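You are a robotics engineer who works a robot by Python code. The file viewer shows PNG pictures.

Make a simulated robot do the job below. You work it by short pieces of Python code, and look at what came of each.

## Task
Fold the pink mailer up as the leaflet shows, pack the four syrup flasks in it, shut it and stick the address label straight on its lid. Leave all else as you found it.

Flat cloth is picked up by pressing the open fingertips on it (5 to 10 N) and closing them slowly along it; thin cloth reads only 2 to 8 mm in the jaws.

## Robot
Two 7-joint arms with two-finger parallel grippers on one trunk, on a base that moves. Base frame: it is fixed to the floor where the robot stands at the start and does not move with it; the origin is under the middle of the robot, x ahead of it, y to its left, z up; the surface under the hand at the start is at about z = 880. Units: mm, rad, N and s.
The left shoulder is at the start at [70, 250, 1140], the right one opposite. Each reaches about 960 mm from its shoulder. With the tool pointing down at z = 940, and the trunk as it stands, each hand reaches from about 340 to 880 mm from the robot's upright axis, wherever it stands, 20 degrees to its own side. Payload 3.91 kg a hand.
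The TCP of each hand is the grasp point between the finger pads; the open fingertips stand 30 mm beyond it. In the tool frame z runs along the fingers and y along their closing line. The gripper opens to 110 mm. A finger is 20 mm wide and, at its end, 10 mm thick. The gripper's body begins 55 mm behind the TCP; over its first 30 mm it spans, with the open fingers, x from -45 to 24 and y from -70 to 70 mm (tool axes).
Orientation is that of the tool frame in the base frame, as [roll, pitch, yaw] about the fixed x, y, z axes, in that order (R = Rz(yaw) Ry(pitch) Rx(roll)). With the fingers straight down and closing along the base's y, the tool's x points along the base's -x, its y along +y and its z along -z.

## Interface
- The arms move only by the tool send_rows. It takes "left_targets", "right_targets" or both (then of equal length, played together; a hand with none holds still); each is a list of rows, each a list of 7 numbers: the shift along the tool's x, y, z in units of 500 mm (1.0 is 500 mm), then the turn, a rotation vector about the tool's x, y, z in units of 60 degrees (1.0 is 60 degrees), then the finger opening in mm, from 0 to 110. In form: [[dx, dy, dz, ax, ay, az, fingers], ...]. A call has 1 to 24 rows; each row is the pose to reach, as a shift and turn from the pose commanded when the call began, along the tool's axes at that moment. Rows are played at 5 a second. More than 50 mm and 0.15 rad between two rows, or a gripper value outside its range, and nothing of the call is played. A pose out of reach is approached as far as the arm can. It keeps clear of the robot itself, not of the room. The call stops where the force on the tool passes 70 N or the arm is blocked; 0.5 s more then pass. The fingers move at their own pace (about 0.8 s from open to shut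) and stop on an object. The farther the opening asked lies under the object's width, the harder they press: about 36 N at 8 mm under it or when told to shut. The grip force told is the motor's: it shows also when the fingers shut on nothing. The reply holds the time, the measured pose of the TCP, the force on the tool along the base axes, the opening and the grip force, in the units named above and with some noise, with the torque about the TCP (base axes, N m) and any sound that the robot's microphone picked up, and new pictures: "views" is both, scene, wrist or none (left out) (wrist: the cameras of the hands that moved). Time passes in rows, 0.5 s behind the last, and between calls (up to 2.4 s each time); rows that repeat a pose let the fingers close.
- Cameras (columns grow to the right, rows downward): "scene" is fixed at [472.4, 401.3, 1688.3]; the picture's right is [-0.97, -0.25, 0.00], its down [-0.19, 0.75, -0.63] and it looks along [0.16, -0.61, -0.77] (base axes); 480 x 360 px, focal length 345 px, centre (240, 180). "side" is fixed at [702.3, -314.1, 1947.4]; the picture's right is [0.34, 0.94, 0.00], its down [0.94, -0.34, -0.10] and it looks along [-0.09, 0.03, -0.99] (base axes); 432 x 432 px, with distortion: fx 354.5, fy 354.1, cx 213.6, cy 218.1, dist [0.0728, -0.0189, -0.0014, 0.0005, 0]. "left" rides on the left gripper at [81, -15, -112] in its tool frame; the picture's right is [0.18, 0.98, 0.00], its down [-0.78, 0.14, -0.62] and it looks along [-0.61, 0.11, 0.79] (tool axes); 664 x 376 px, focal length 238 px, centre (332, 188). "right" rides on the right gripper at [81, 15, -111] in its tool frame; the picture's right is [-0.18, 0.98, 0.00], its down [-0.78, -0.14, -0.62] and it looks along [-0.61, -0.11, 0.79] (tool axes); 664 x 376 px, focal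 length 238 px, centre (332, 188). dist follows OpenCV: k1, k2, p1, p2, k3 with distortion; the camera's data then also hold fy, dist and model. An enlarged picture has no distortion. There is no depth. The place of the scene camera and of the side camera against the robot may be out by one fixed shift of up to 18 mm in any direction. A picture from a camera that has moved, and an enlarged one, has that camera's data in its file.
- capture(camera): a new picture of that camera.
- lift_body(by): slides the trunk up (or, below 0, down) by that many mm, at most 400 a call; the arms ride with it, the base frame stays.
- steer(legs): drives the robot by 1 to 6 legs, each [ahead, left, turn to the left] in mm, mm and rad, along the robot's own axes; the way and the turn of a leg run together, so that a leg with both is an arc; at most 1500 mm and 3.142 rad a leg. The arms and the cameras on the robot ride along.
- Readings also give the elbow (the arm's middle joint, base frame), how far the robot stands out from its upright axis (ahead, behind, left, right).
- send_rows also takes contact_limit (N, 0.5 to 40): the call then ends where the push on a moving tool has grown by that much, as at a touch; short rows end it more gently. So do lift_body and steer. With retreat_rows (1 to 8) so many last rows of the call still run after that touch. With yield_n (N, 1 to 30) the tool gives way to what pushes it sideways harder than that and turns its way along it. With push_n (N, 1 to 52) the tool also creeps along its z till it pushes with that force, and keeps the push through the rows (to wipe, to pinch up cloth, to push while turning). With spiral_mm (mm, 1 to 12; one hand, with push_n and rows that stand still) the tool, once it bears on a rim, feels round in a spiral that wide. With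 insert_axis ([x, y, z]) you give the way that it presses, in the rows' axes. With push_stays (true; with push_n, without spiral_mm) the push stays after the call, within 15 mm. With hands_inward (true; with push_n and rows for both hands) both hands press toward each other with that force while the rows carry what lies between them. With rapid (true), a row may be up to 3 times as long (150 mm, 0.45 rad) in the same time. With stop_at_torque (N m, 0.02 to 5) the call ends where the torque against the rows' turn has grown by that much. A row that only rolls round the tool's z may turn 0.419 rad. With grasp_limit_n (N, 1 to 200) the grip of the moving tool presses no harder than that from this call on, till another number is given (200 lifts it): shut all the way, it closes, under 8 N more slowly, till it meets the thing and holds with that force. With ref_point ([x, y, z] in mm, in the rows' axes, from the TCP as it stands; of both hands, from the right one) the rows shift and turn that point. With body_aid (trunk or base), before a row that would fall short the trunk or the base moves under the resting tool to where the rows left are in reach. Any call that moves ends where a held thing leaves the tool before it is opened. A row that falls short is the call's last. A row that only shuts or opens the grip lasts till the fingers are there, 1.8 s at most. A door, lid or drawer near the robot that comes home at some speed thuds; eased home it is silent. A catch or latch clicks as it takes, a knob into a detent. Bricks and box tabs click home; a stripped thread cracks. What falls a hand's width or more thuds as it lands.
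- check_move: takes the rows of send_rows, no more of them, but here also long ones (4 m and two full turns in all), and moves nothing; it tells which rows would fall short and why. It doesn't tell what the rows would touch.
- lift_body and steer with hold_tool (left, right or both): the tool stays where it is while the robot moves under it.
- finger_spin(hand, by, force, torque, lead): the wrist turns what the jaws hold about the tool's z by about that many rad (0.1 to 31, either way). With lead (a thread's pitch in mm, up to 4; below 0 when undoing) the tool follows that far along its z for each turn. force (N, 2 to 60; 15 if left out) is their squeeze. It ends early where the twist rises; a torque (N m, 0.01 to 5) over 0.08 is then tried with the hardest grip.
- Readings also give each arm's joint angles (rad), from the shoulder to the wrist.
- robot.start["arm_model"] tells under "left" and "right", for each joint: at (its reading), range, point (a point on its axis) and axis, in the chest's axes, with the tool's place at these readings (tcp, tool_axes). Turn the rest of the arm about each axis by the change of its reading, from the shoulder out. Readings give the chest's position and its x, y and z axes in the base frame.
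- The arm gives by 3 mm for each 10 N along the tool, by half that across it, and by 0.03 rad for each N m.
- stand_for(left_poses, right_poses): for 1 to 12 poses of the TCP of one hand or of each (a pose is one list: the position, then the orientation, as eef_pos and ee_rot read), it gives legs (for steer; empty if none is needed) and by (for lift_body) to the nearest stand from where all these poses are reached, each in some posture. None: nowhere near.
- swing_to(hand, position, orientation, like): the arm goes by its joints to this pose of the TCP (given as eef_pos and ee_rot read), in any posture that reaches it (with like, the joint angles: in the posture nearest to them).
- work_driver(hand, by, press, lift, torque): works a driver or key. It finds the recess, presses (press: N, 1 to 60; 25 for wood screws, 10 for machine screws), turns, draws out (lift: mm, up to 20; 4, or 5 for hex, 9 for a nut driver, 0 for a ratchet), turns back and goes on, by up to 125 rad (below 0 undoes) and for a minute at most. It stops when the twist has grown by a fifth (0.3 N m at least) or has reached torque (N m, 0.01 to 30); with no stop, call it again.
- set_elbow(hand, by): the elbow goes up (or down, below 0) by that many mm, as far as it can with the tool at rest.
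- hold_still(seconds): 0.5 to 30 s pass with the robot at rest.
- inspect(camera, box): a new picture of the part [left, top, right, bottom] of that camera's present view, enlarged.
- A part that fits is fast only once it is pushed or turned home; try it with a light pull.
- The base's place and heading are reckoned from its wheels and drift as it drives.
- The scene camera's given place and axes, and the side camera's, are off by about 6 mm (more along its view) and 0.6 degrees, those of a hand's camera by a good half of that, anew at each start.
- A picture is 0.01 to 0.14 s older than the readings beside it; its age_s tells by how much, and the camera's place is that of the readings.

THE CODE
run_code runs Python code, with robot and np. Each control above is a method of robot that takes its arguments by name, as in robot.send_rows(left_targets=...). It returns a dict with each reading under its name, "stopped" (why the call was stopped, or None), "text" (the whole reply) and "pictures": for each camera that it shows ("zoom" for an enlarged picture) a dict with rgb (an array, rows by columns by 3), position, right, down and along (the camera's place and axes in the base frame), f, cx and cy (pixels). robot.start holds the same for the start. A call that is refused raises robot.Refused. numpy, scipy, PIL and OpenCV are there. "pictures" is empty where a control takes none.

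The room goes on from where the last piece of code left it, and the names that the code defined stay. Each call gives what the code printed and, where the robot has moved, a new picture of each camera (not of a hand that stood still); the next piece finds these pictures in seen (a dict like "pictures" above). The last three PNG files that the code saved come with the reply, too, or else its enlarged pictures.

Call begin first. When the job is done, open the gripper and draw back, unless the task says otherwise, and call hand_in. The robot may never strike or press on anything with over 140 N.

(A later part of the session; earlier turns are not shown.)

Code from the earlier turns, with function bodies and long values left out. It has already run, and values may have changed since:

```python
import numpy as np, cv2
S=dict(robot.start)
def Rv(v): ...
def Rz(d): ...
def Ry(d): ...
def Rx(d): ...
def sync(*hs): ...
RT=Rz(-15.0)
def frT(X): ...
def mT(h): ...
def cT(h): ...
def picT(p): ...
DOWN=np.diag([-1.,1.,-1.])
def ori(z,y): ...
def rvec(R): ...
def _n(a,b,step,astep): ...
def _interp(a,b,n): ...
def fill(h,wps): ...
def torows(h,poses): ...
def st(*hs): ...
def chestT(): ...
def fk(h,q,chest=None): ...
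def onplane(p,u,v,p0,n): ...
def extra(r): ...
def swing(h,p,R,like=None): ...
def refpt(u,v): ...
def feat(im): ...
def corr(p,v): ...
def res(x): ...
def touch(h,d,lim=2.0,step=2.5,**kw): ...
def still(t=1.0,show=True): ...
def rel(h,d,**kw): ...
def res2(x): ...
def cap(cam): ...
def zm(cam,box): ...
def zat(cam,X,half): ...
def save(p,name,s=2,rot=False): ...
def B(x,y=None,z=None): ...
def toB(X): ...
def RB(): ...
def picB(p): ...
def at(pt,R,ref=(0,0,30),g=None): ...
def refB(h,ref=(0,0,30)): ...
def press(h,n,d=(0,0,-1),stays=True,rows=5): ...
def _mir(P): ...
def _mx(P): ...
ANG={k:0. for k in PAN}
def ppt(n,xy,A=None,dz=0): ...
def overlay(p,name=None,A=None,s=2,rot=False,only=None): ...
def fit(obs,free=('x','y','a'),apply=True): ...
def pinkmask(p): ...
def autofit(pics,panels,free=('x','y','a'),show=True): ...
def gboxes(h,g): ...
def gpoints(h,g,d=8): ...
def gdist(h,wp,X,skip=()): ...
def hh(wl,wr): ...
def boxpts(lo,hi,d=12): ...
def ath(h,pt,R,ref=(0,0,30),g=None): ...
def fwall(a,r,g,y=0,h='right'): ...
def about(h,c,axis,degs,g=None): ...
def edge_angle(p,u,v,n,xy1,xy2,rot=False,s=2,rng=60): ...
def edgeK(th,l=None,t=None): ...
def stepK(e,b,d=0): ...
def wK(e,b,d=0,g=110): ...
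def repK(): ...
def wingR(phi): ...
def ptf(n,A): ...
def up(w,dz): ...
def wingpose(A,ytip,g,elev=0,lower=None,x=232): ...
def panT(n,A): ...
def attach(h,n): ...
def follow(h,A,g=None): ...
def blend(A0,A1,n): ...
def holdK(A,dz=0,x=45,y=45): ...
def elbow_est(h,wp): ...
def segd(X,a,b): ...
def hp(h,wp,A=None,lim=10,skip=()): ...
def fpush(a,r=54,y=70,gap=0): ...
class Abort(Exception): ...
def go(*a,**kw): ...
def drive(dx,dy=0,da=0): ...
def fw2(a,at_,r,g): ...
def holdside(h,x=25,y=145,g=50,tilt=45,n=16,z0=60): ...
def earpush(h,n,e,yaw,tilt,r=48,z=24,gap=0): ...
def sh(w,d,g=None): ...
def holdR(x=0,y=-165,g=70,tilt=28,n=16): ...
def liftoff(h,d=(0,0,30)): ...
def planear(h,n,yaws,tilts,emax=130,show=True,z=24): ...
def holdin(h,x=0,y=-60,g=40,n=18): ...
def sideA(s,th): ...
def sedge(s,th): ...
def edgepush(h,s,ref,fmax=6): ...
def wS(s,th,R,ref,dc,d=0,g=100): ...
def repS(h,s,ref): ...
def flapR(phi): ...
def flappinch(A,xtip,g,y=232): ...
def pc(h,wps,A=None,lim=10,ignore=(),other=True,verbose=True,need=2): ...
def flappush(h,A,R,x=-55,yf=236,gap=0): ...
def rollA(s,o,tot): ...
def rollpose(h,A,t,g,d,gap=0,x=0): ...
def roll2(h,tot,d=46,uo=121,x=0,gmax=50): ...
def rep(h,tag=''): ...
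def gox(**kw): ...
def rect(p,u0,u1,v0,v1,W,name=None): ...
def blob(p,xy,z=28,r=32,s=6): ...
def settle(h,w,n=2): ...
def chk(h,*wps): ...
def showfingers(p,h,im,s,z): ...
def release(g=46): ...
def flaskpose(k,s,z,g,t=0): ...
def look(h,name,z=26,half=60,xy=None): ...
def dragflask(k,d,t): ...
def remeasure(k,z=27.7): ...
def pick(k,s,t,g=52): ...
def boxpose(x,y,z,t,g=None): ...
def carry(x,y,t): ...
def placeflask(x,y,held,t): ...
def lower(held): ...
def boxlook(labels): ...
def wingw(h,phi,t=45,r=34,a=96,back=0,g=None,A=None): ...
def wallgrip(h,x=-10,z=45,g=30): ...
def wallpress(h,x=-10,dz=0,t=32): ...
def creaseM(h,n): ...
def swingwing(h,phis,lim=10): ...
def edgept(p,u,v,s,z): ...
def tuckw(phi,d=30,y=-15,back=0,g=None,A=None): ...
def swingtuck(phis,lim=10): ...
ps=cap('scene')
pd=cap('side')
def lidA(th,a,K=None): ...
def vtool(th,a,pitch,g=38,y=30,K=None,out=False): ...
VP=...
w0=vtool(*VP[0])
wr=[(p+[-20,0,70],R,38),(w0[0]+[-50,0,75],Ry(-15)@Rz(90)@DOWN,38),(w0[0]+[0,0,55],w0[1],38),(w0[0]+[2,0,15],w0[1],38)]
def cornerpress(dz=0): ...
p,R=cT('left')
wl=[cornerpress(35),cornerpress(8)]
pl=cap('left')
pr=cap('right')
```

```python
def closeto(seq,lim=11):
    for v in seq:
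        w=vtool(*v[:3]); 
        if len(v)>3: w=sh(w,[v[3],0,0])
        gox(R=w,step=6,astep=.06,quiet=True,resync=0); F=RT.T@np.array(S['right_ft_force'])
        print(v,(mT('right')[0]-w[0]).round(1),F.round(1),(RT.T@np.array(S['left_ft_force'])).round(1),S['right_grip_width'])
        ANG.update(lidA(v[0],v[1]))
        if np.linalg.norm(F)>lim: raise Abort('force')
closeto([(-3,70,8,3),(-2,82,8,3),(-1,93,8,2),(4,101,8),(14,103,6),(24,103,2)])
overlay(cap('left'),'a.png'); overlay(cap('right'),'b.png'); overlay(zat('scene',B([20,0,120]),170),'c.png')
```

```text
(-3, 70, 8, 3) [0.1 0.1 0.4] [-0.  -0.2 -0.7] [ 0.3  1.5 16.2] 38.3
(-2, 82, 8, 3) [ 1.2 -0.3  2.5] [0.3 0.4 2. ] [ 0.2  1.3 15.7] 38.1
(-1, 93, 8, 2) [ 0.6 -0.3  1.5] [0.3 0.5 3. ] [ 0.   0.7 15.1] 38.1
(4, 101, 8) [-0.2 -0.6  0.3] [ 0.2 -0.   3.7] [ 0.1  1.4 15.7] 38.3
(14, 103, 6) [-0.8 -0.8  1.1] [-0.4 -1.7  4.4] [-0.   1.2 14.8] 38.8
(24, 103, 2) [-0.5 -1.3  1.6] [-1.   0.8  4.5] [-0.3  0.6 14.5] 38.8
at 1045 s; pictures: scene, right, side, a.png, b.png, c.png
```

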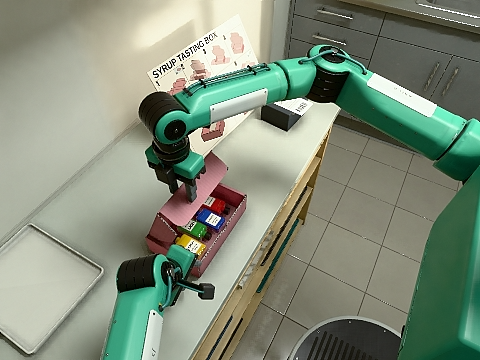

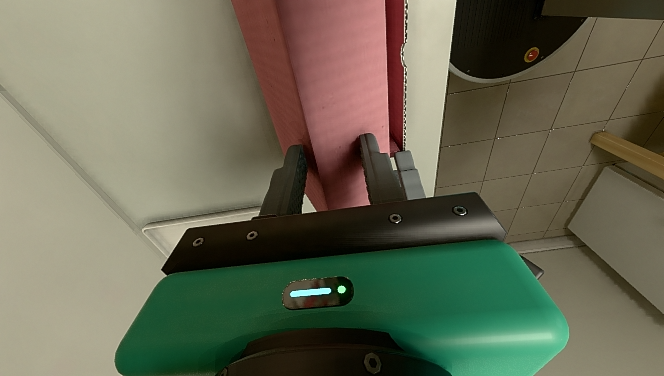

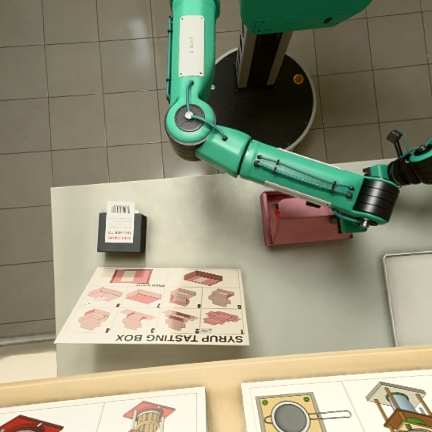

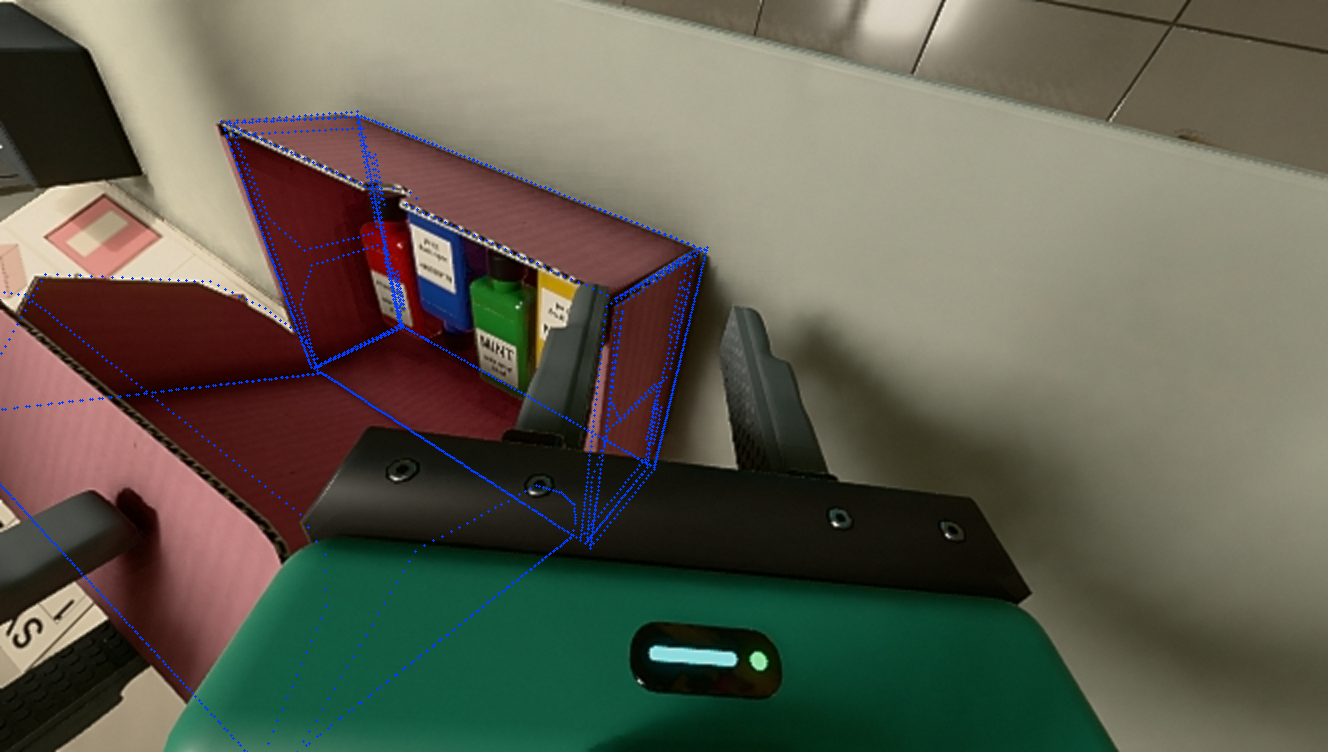

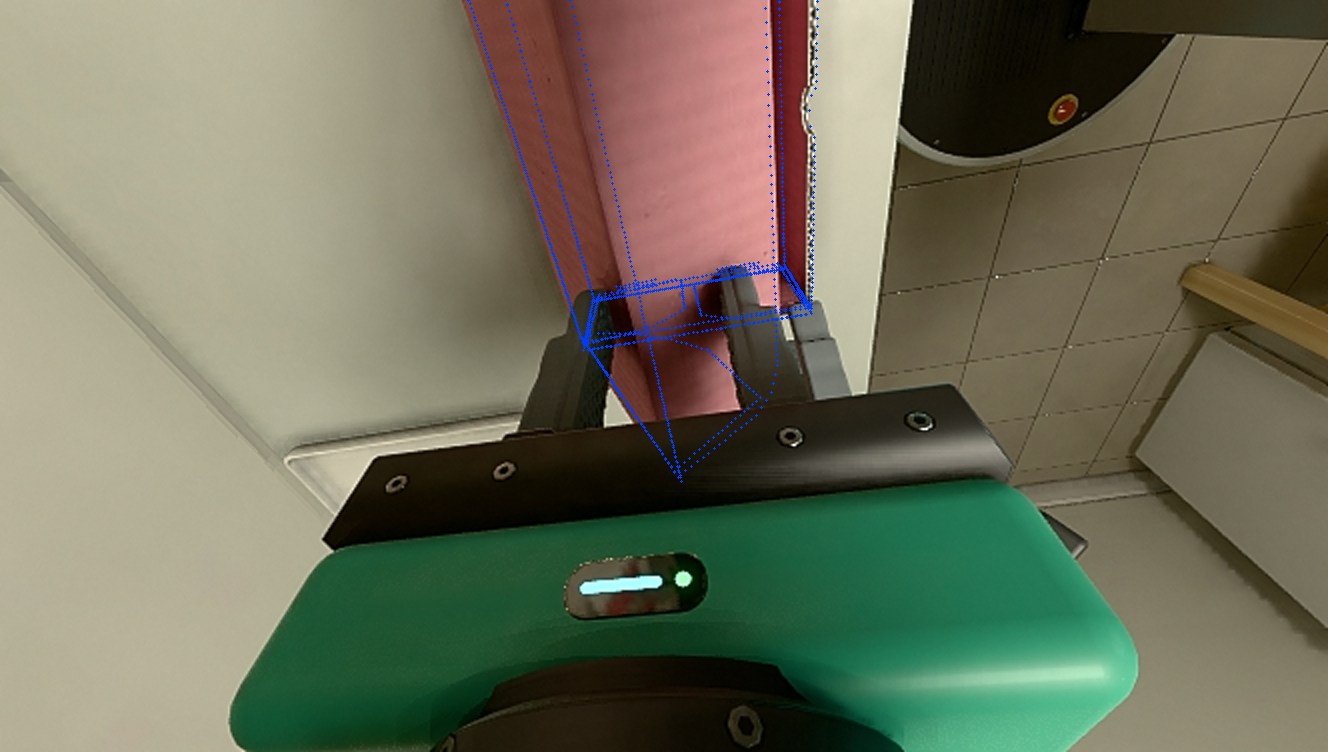

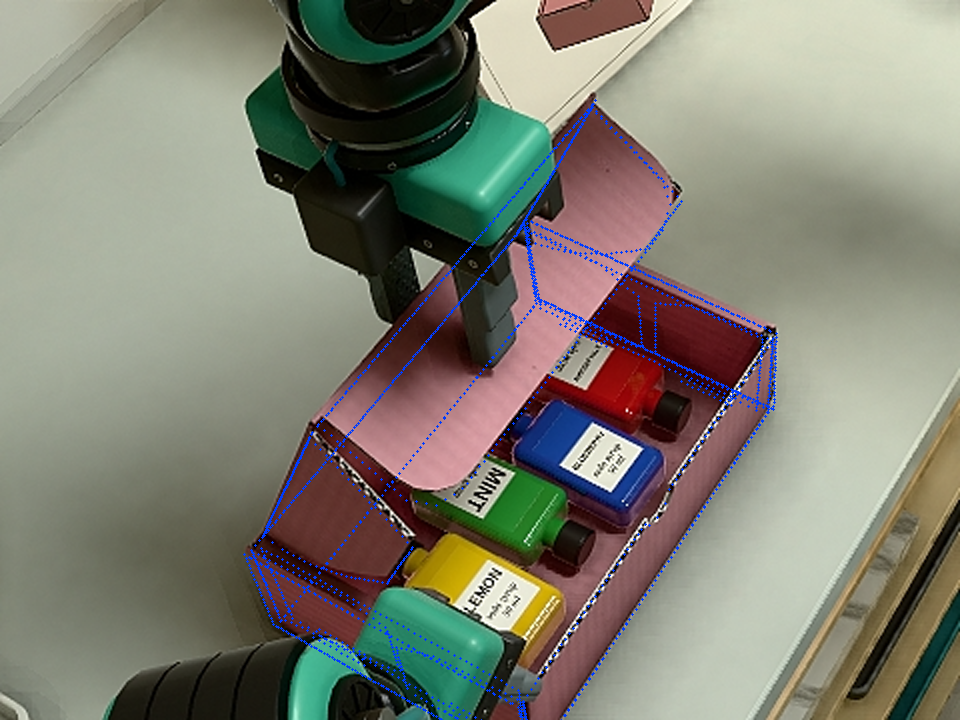

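```python
closeto([(32,106,-2),(40,108,-7),(48,111,-12),(55,113,-16)])
A=lidA(55,107)
overlay(cap('left'),'a.png',A); overlay(cap('right'),'b.png',A); overlay(zat('scene',B([-10,0,90]),150),'c.png',A)
```

```text
(32, 106, -2) [-1.4  0.2  2.4] [-2.2 -1.1  5.9] [-0.1  1.  16.1] 39.1
(40, 108, -7) [-1.9 -0.5  0.7] [-1.9  0.6  5.2] [ 0.6  1.9 15.1] 39.1
(48, 111, -12) [-1.6 -1.5  2.9] [-1.5 -0.8  3.3] [ 0.7  0.7 15.6] 39.0
(55, 113, -16) [-2.  -1.7  1.7] [-3.8  0.1  4.9] [ 0.8  0.4 15.3] 38.9
at 1050 s; pictures: scene, right, side, a.png, b.png, c.png
```

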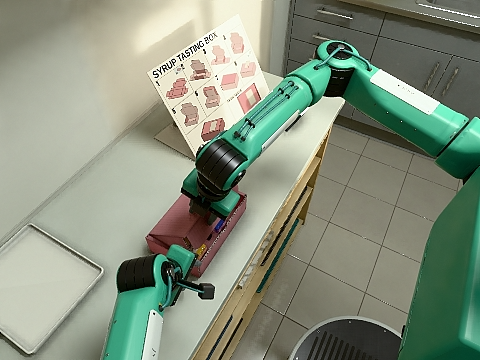

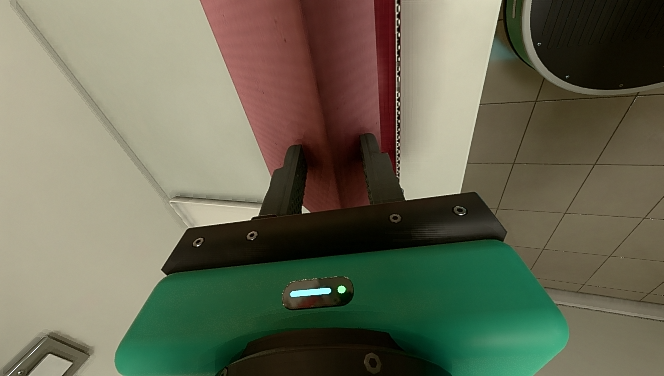

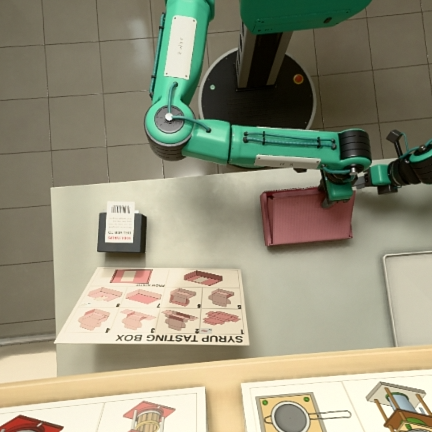

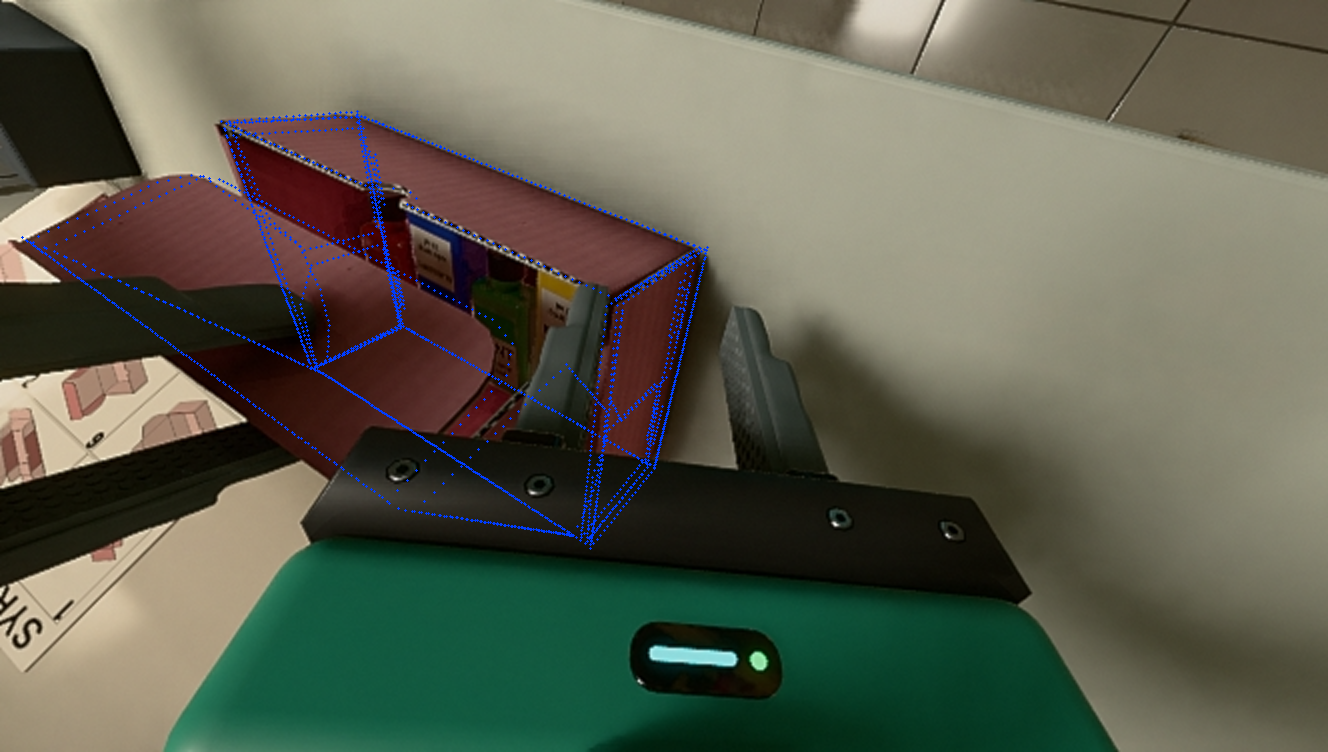

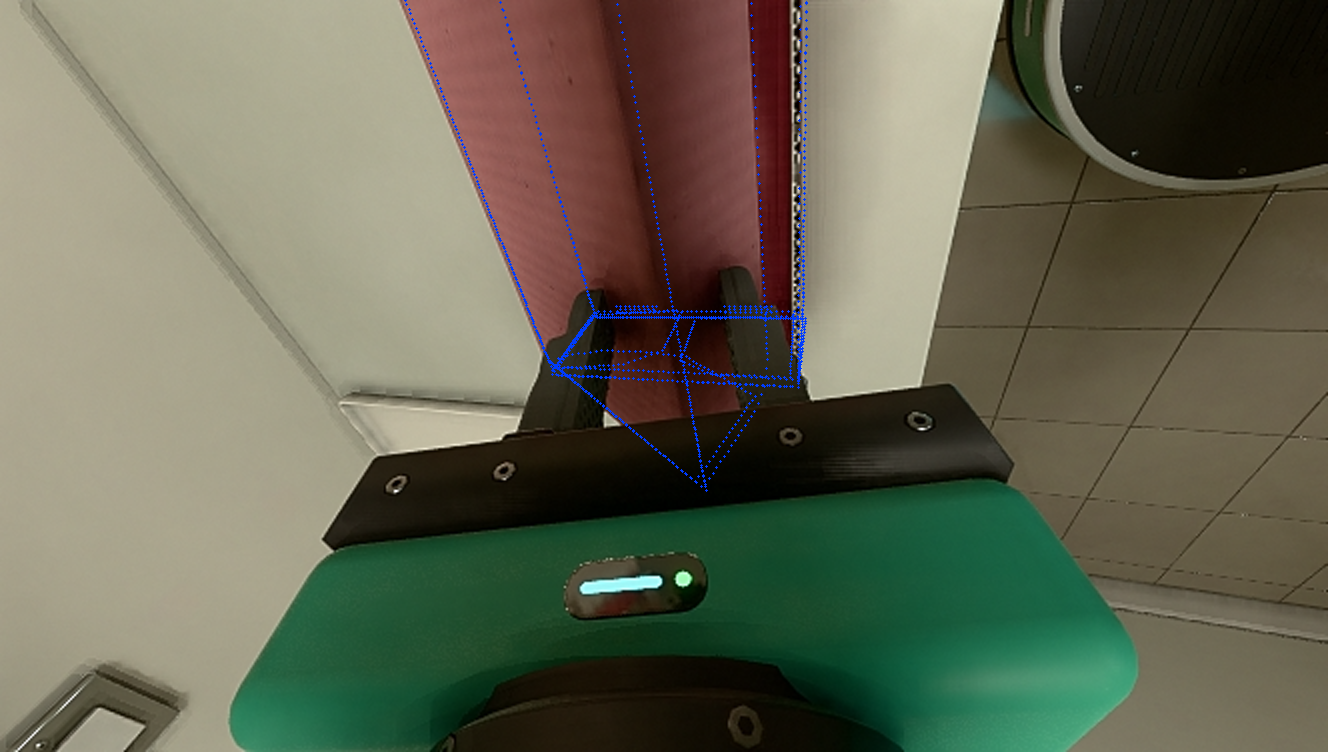

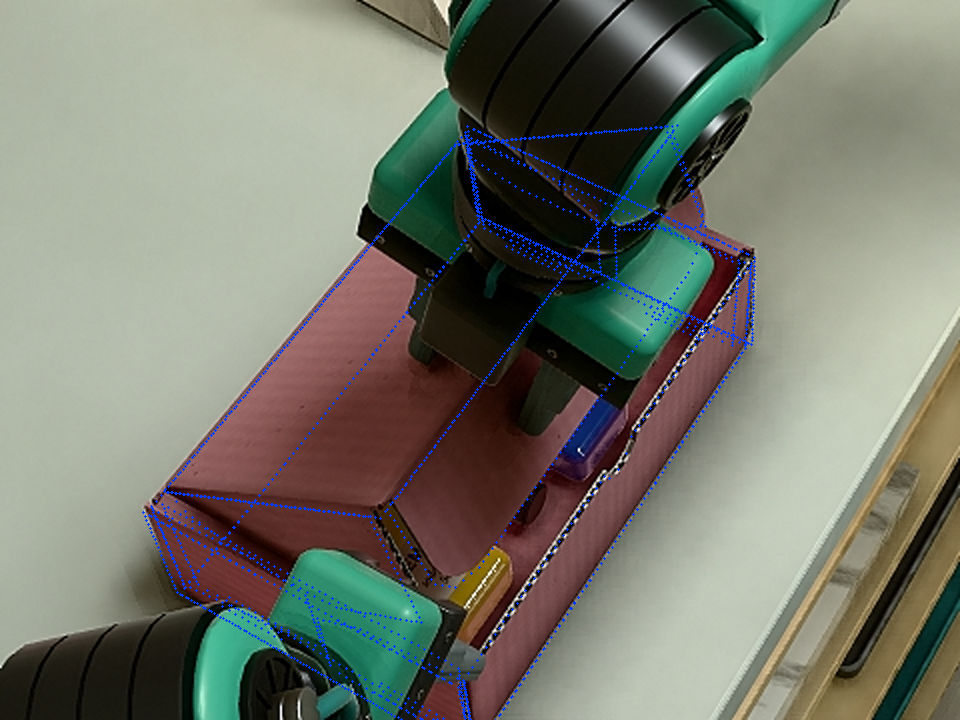

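```python
closeto([(60,113,-19),(64,113,-21)])
save(zat('right',B([-70,-20,70]),45),'a.png',1.3)
closeto([(68,112,-22),(72,110,-22)])
A=lidA(71,105)
overlay(cap('left'),'b.png',A); save(zat('side',B([0,0,80]),140),'c.png',2)
```

```text
(60, 113, -19) [-2.3 -1.7  2. ] [-3.6 -0.5  3.2] [ 0.7  0.3 14.9] 38.9
(64, 113, -21) [-2.2 -2.1  1.2] [-2.5 -1.2  3.6] [ 0.1  0.7 15.5] 38.9
(68, 112, -22) [-1.6 -1.6  1.4] [-2.3 -0.9  3.6] [-0.5  1.7 15.5] 38.9
(72, 110, -22) [-1.7 -2.1  0.3] [-4.1  0.3  3.1] [ 0.7  0.9 14.1] 39.1
at 1053 s; pictures: scene, right, side, a.png, b.png, c.png
```

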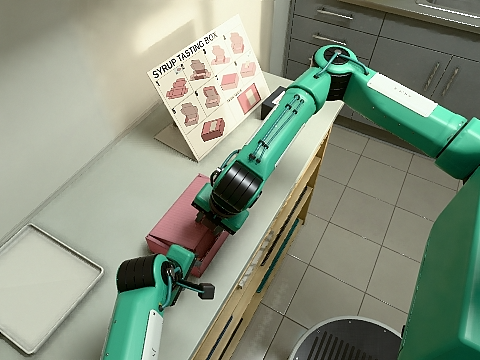

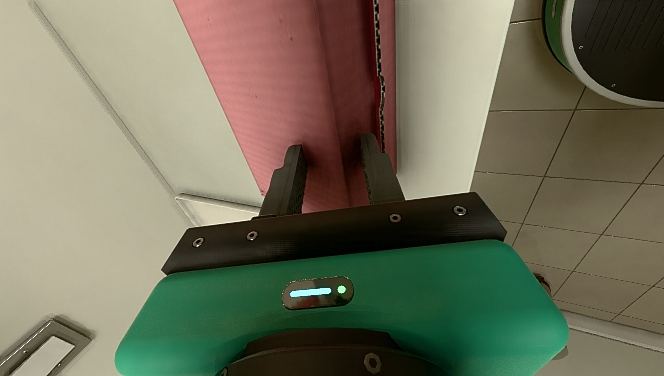

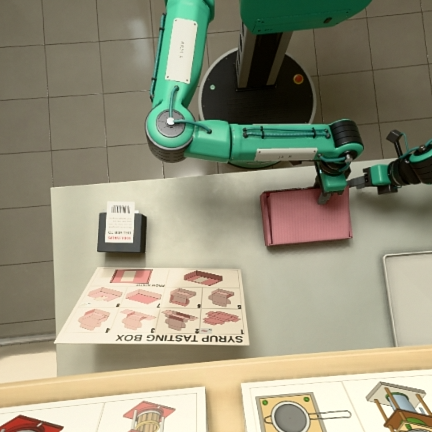

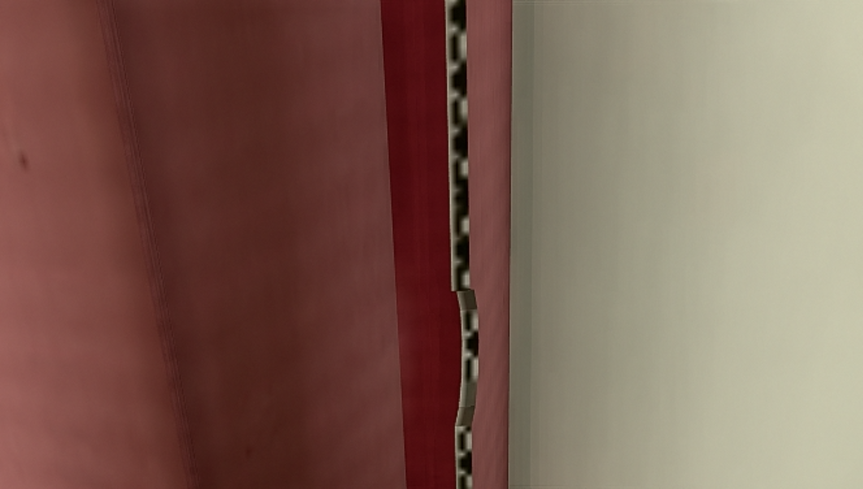

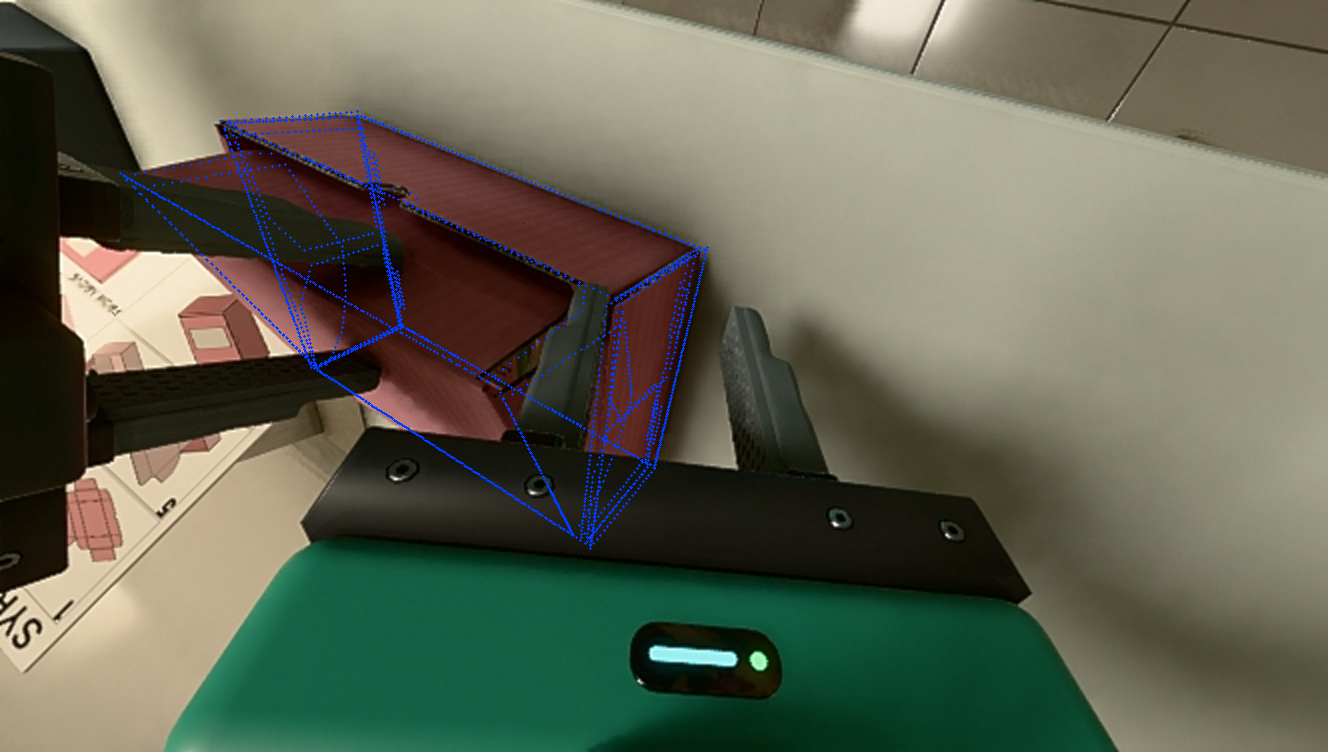

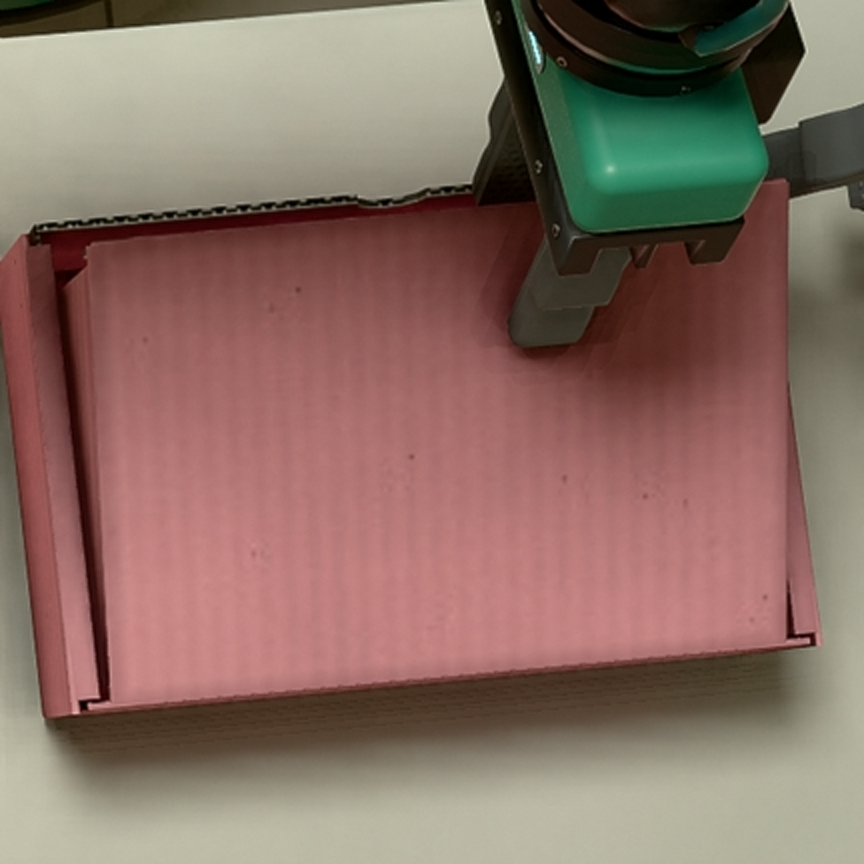

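```python
def lidpush(th,pitch,g,d1=32,y=25):
    A=lidA(th,95); R=Ry(pitch)@Rz(90)@DOWN
    return ath('right',ppt('lid',[288-d1,y],A,dz=-1.5),R,(0,-g/2,30),g)
for g in(45,52,62):
    gox(R=lidpush(72.5,-21,g,d1=34,y=30),step=3,quiet=True,resync=0,hold=1); rep('right',g)
liftoff('left',(0,10,30)); p,R=cT('left'); go(L=(p+[-40,110,50],R,None),quiet=True)
for th,pt in[(76,-18),(80,-14),(84,-10),(87,-8),(89,-6),(90.5,-6)]:
    gox(R=lidpush(th,pt,62),step=3,astep=.04,quiet=True,resync=0); print(th,refB('right',(0,-31,30)).round(1),(RT.T@np.array(S['right_ft_force'])).round(1))
    if np.linalg.norm(S['right_ft_force'])>12: break
save(zat('side',B([0,0,70]),140),'c.png',2); save(zat('left',B([-30,40,60]),120),'b.png',1.5)
```

```text
45 [-50.6  28.7  97.8] [1.9 0.2 2.4] [ 0.1  1.1 15.6] w 45.5 gf [1.4, [-0.04, -0.21, -0.02]]
52 [-54.9  30.4  95.9] [ 0.7 -0.3  2.4] [ 1.5  0.6 16.2] w 52.5 gf [0.8, [-0.04, -0.21, -0.02]]
62 [-58.2  29.5  94.5] [ 0.3 -1.1  2.5] [ 0.   1.9 15.5] w 61.7 gf [0.6, [-0.04, -0.21, -0.02]]
   ! short left 8.0 0.02
76 [-33.1  25.5  99.5] [-0.3  0.1  0.6]
80 [-36.8  25.7  92.2] [ 1.2 -0.2  1.4]
84 [-37.7  25.1  83.5] [-0.3 -0.8  1.4]
87 [-36.   25.5  78.1] [ 1.1 -0.2  0.8]
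89 [-35.7  24.2  73.5] [ 0.6 -0.6  0.4]
90.5 [-37.3  24.6  70.4] [-0.7  0.3  0.9]
at 1063 s; pictures: scene, right, left, side, c.png, b.png
```

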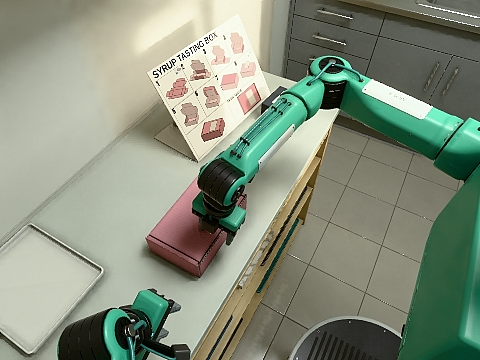

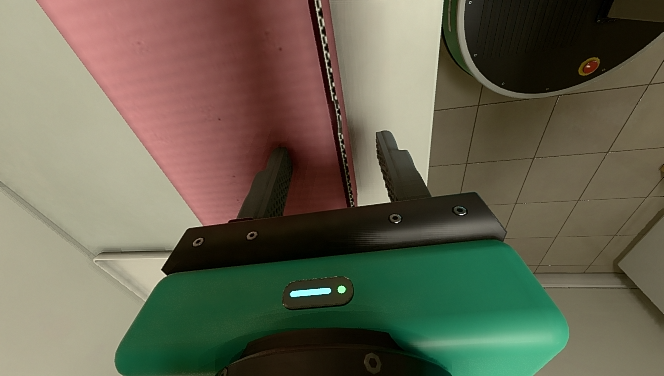

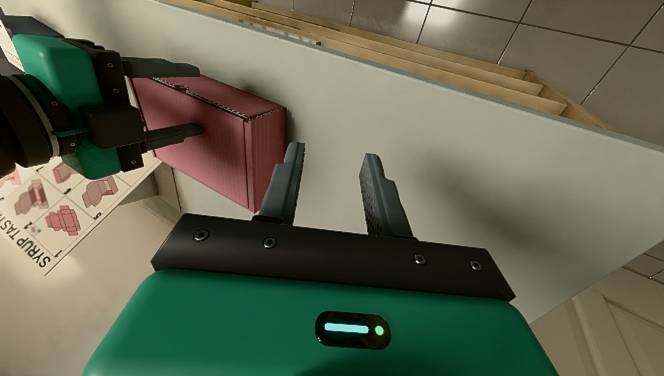

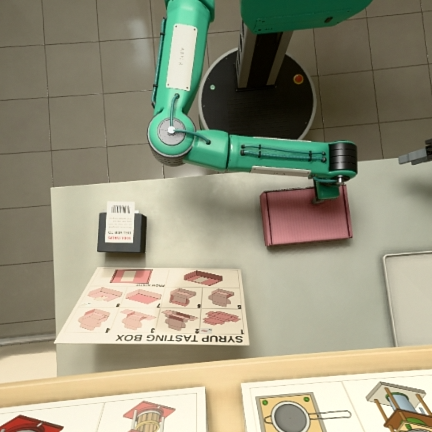

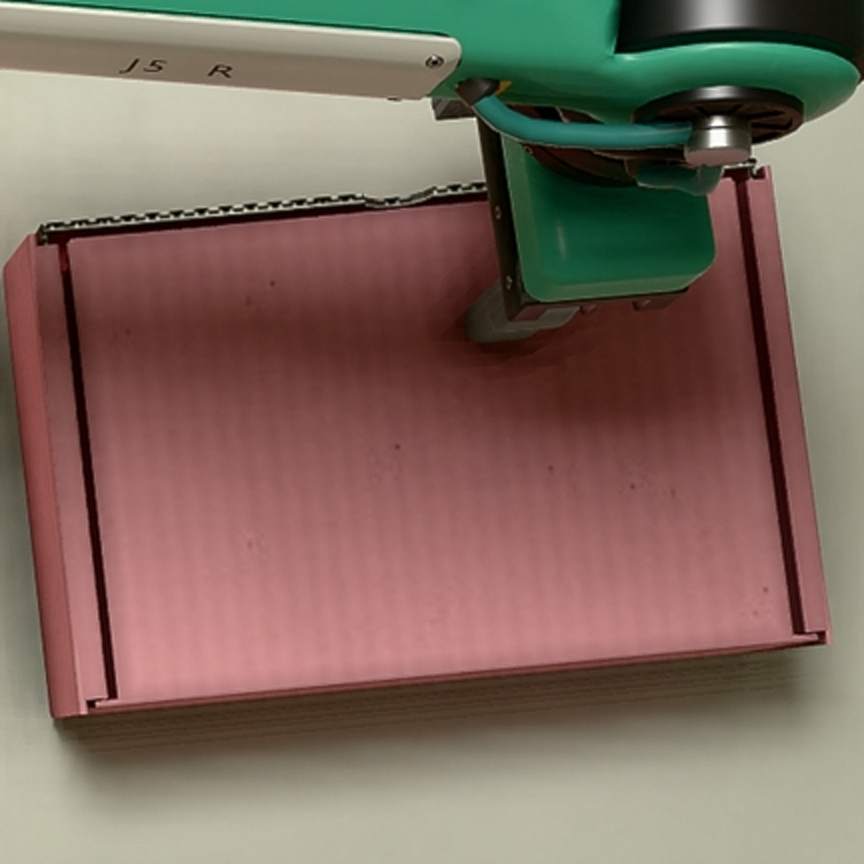

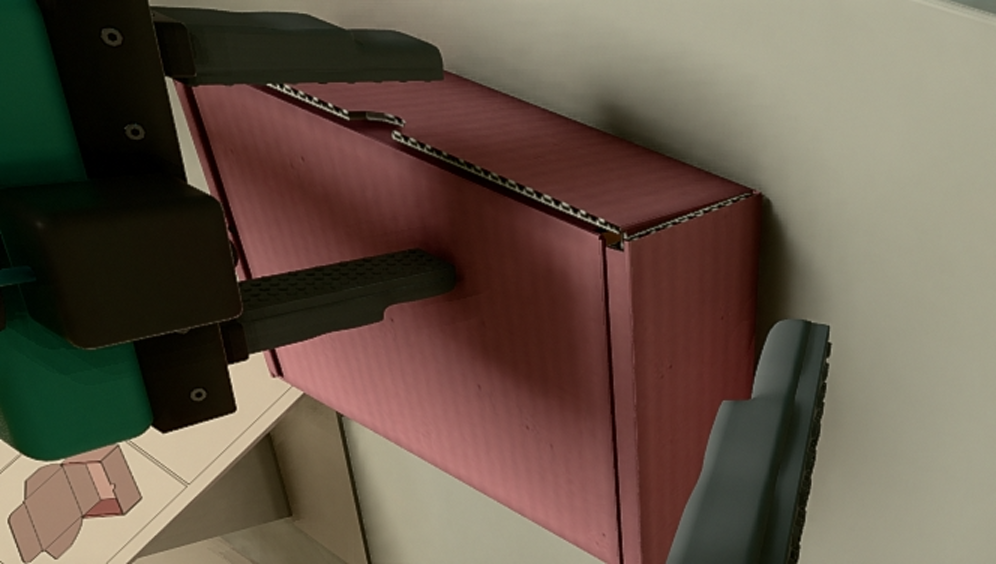

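```python
touch('right',[0,0,-7],lim=3,step=1.2,quiet=True); print(refB('right',(0,-31,30)).round(1),S['right_ft_force'])
still(1.0)
rel('right',[0,0,22],step=3,quiet=True,resync=0); sync('right')
save(zat('left',B([-30,40,60]),120),'a.png',1.5)
p,R=cT('right'); go(R=(p+[-60,-130,70],R),quiet=True)
still(5)
save(zat('left',B([-30,40,60]),120),'b.png',1.5)
ANG.update(lidA(90,90,K=89))
overlay(zat('scene',B([0,0,50]),140),'c.png')
```

```text
> stopped in row 5 (right hand): the force on the tool changed by as much as was asked; the commanded pose now lies on the row's line, as far along as the tool got
[-38.8  23.7  66.7] [-0.9, 0.0, -0.6]
   left p [449.3 254.4 159.3] Fmean [-0.09, -0.02, -0.13]
   right p [486.9  11.8  93.3] Fmean [-0.21, 0.41, 0.11]
   left p [449.2 254.2 159.3] Fmean [0.02, -0.03, -0.06]
   right p [ 427.  -118.1  188. ] Fmean [-0.07, -0.03, 0.03]
at 1074 s; pictures: scene, right, side, a.png, b.png, c.png
```

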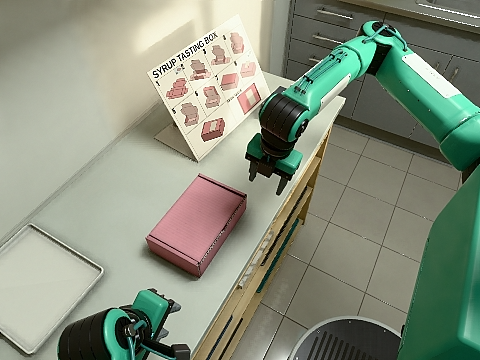

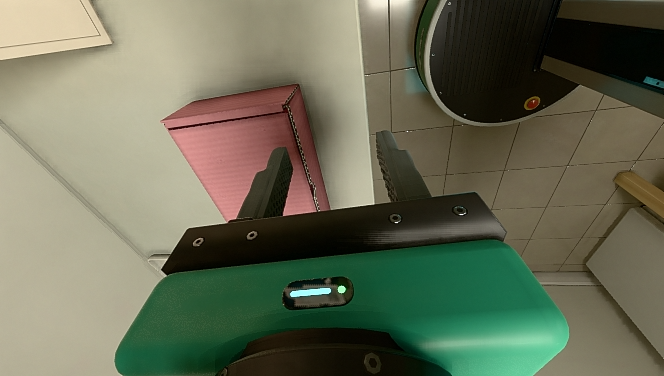

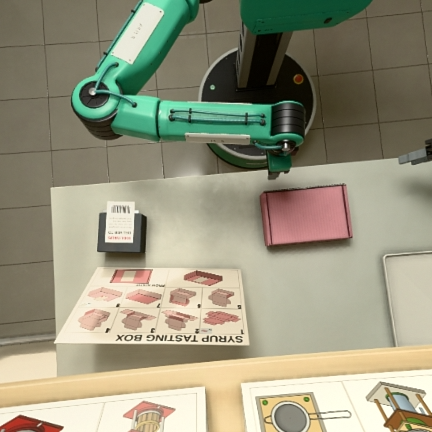

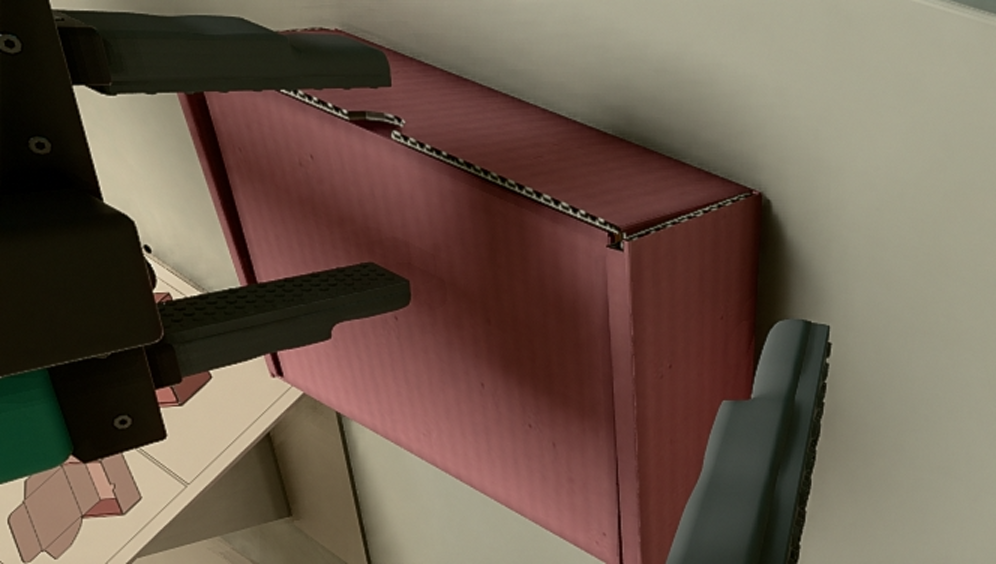

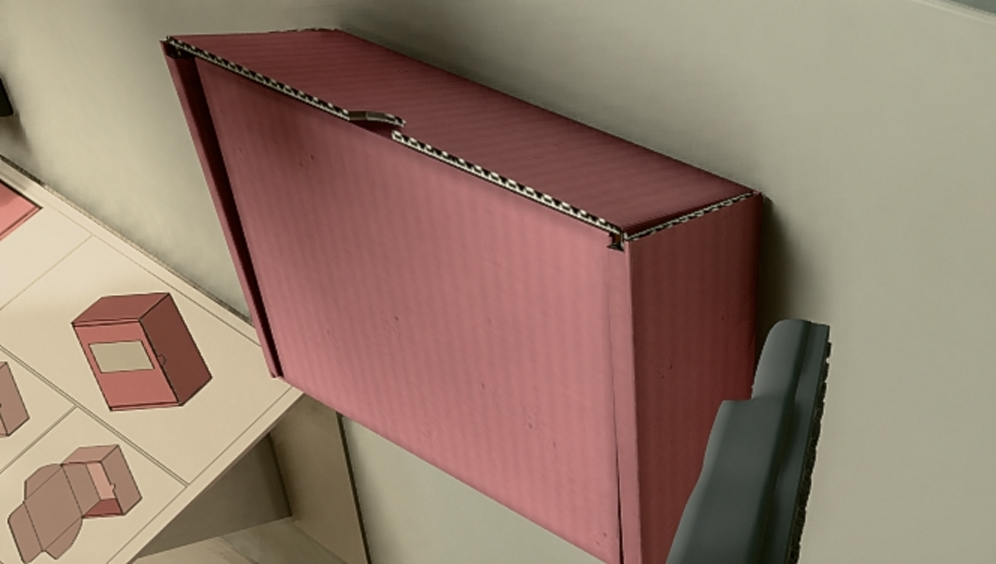

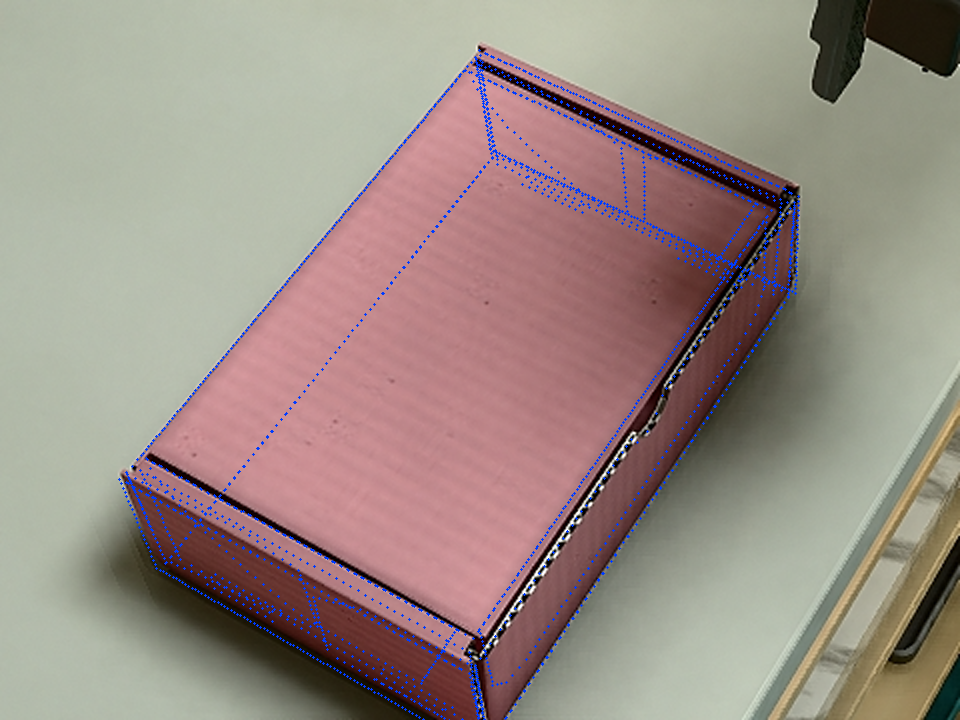

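```python
w=[(np.array([420,-330,215.]),DOWN,70),(np.array([560,-520,215.]),DOWN,100)]
if chk('right',*w): go(R=w,hold=1)
pr1=zat('right',[525,-525,95],95); save(pr1,'a.png',1.6)
w=[(np.array([400,-400,200.]),Ry(-30)@DOWN,100)]
if chk('right',*w): go(R=w,hold=1)
pr2=zat('right',[525,-525,70],95); save(pr2,'b.png',1.6,True)
psd=zat('scene',[525,-525,70],100); save(psd,'c.png',2)
```

```text
every row is in reach
R p=[ 562.1 -516.4  215.1] z=[0.0, -0.0, -1.0] y=[-0.0, 1.0, -0.0] F=[-0.1 -0.   0.1] M=[-0.05, -0.0, 0.02] w=99.4 gf=0.1 elb=[ 199.2 -602.   347.3]
every row is in reach
R p=[ 400.  -401.7  199.3] z=[0.5, 0.0, -0.86] y=[-0.01, 1.0, -0.0] F=[0.4 0.2 0.7] M=[-0.01, 0.01, 0.01] w=99.4 gf=0.0 elb=[  38.3 -659.3  316.5]
at 1082 s; pictures: scene, right, side, a.png, b.png, c.png
```

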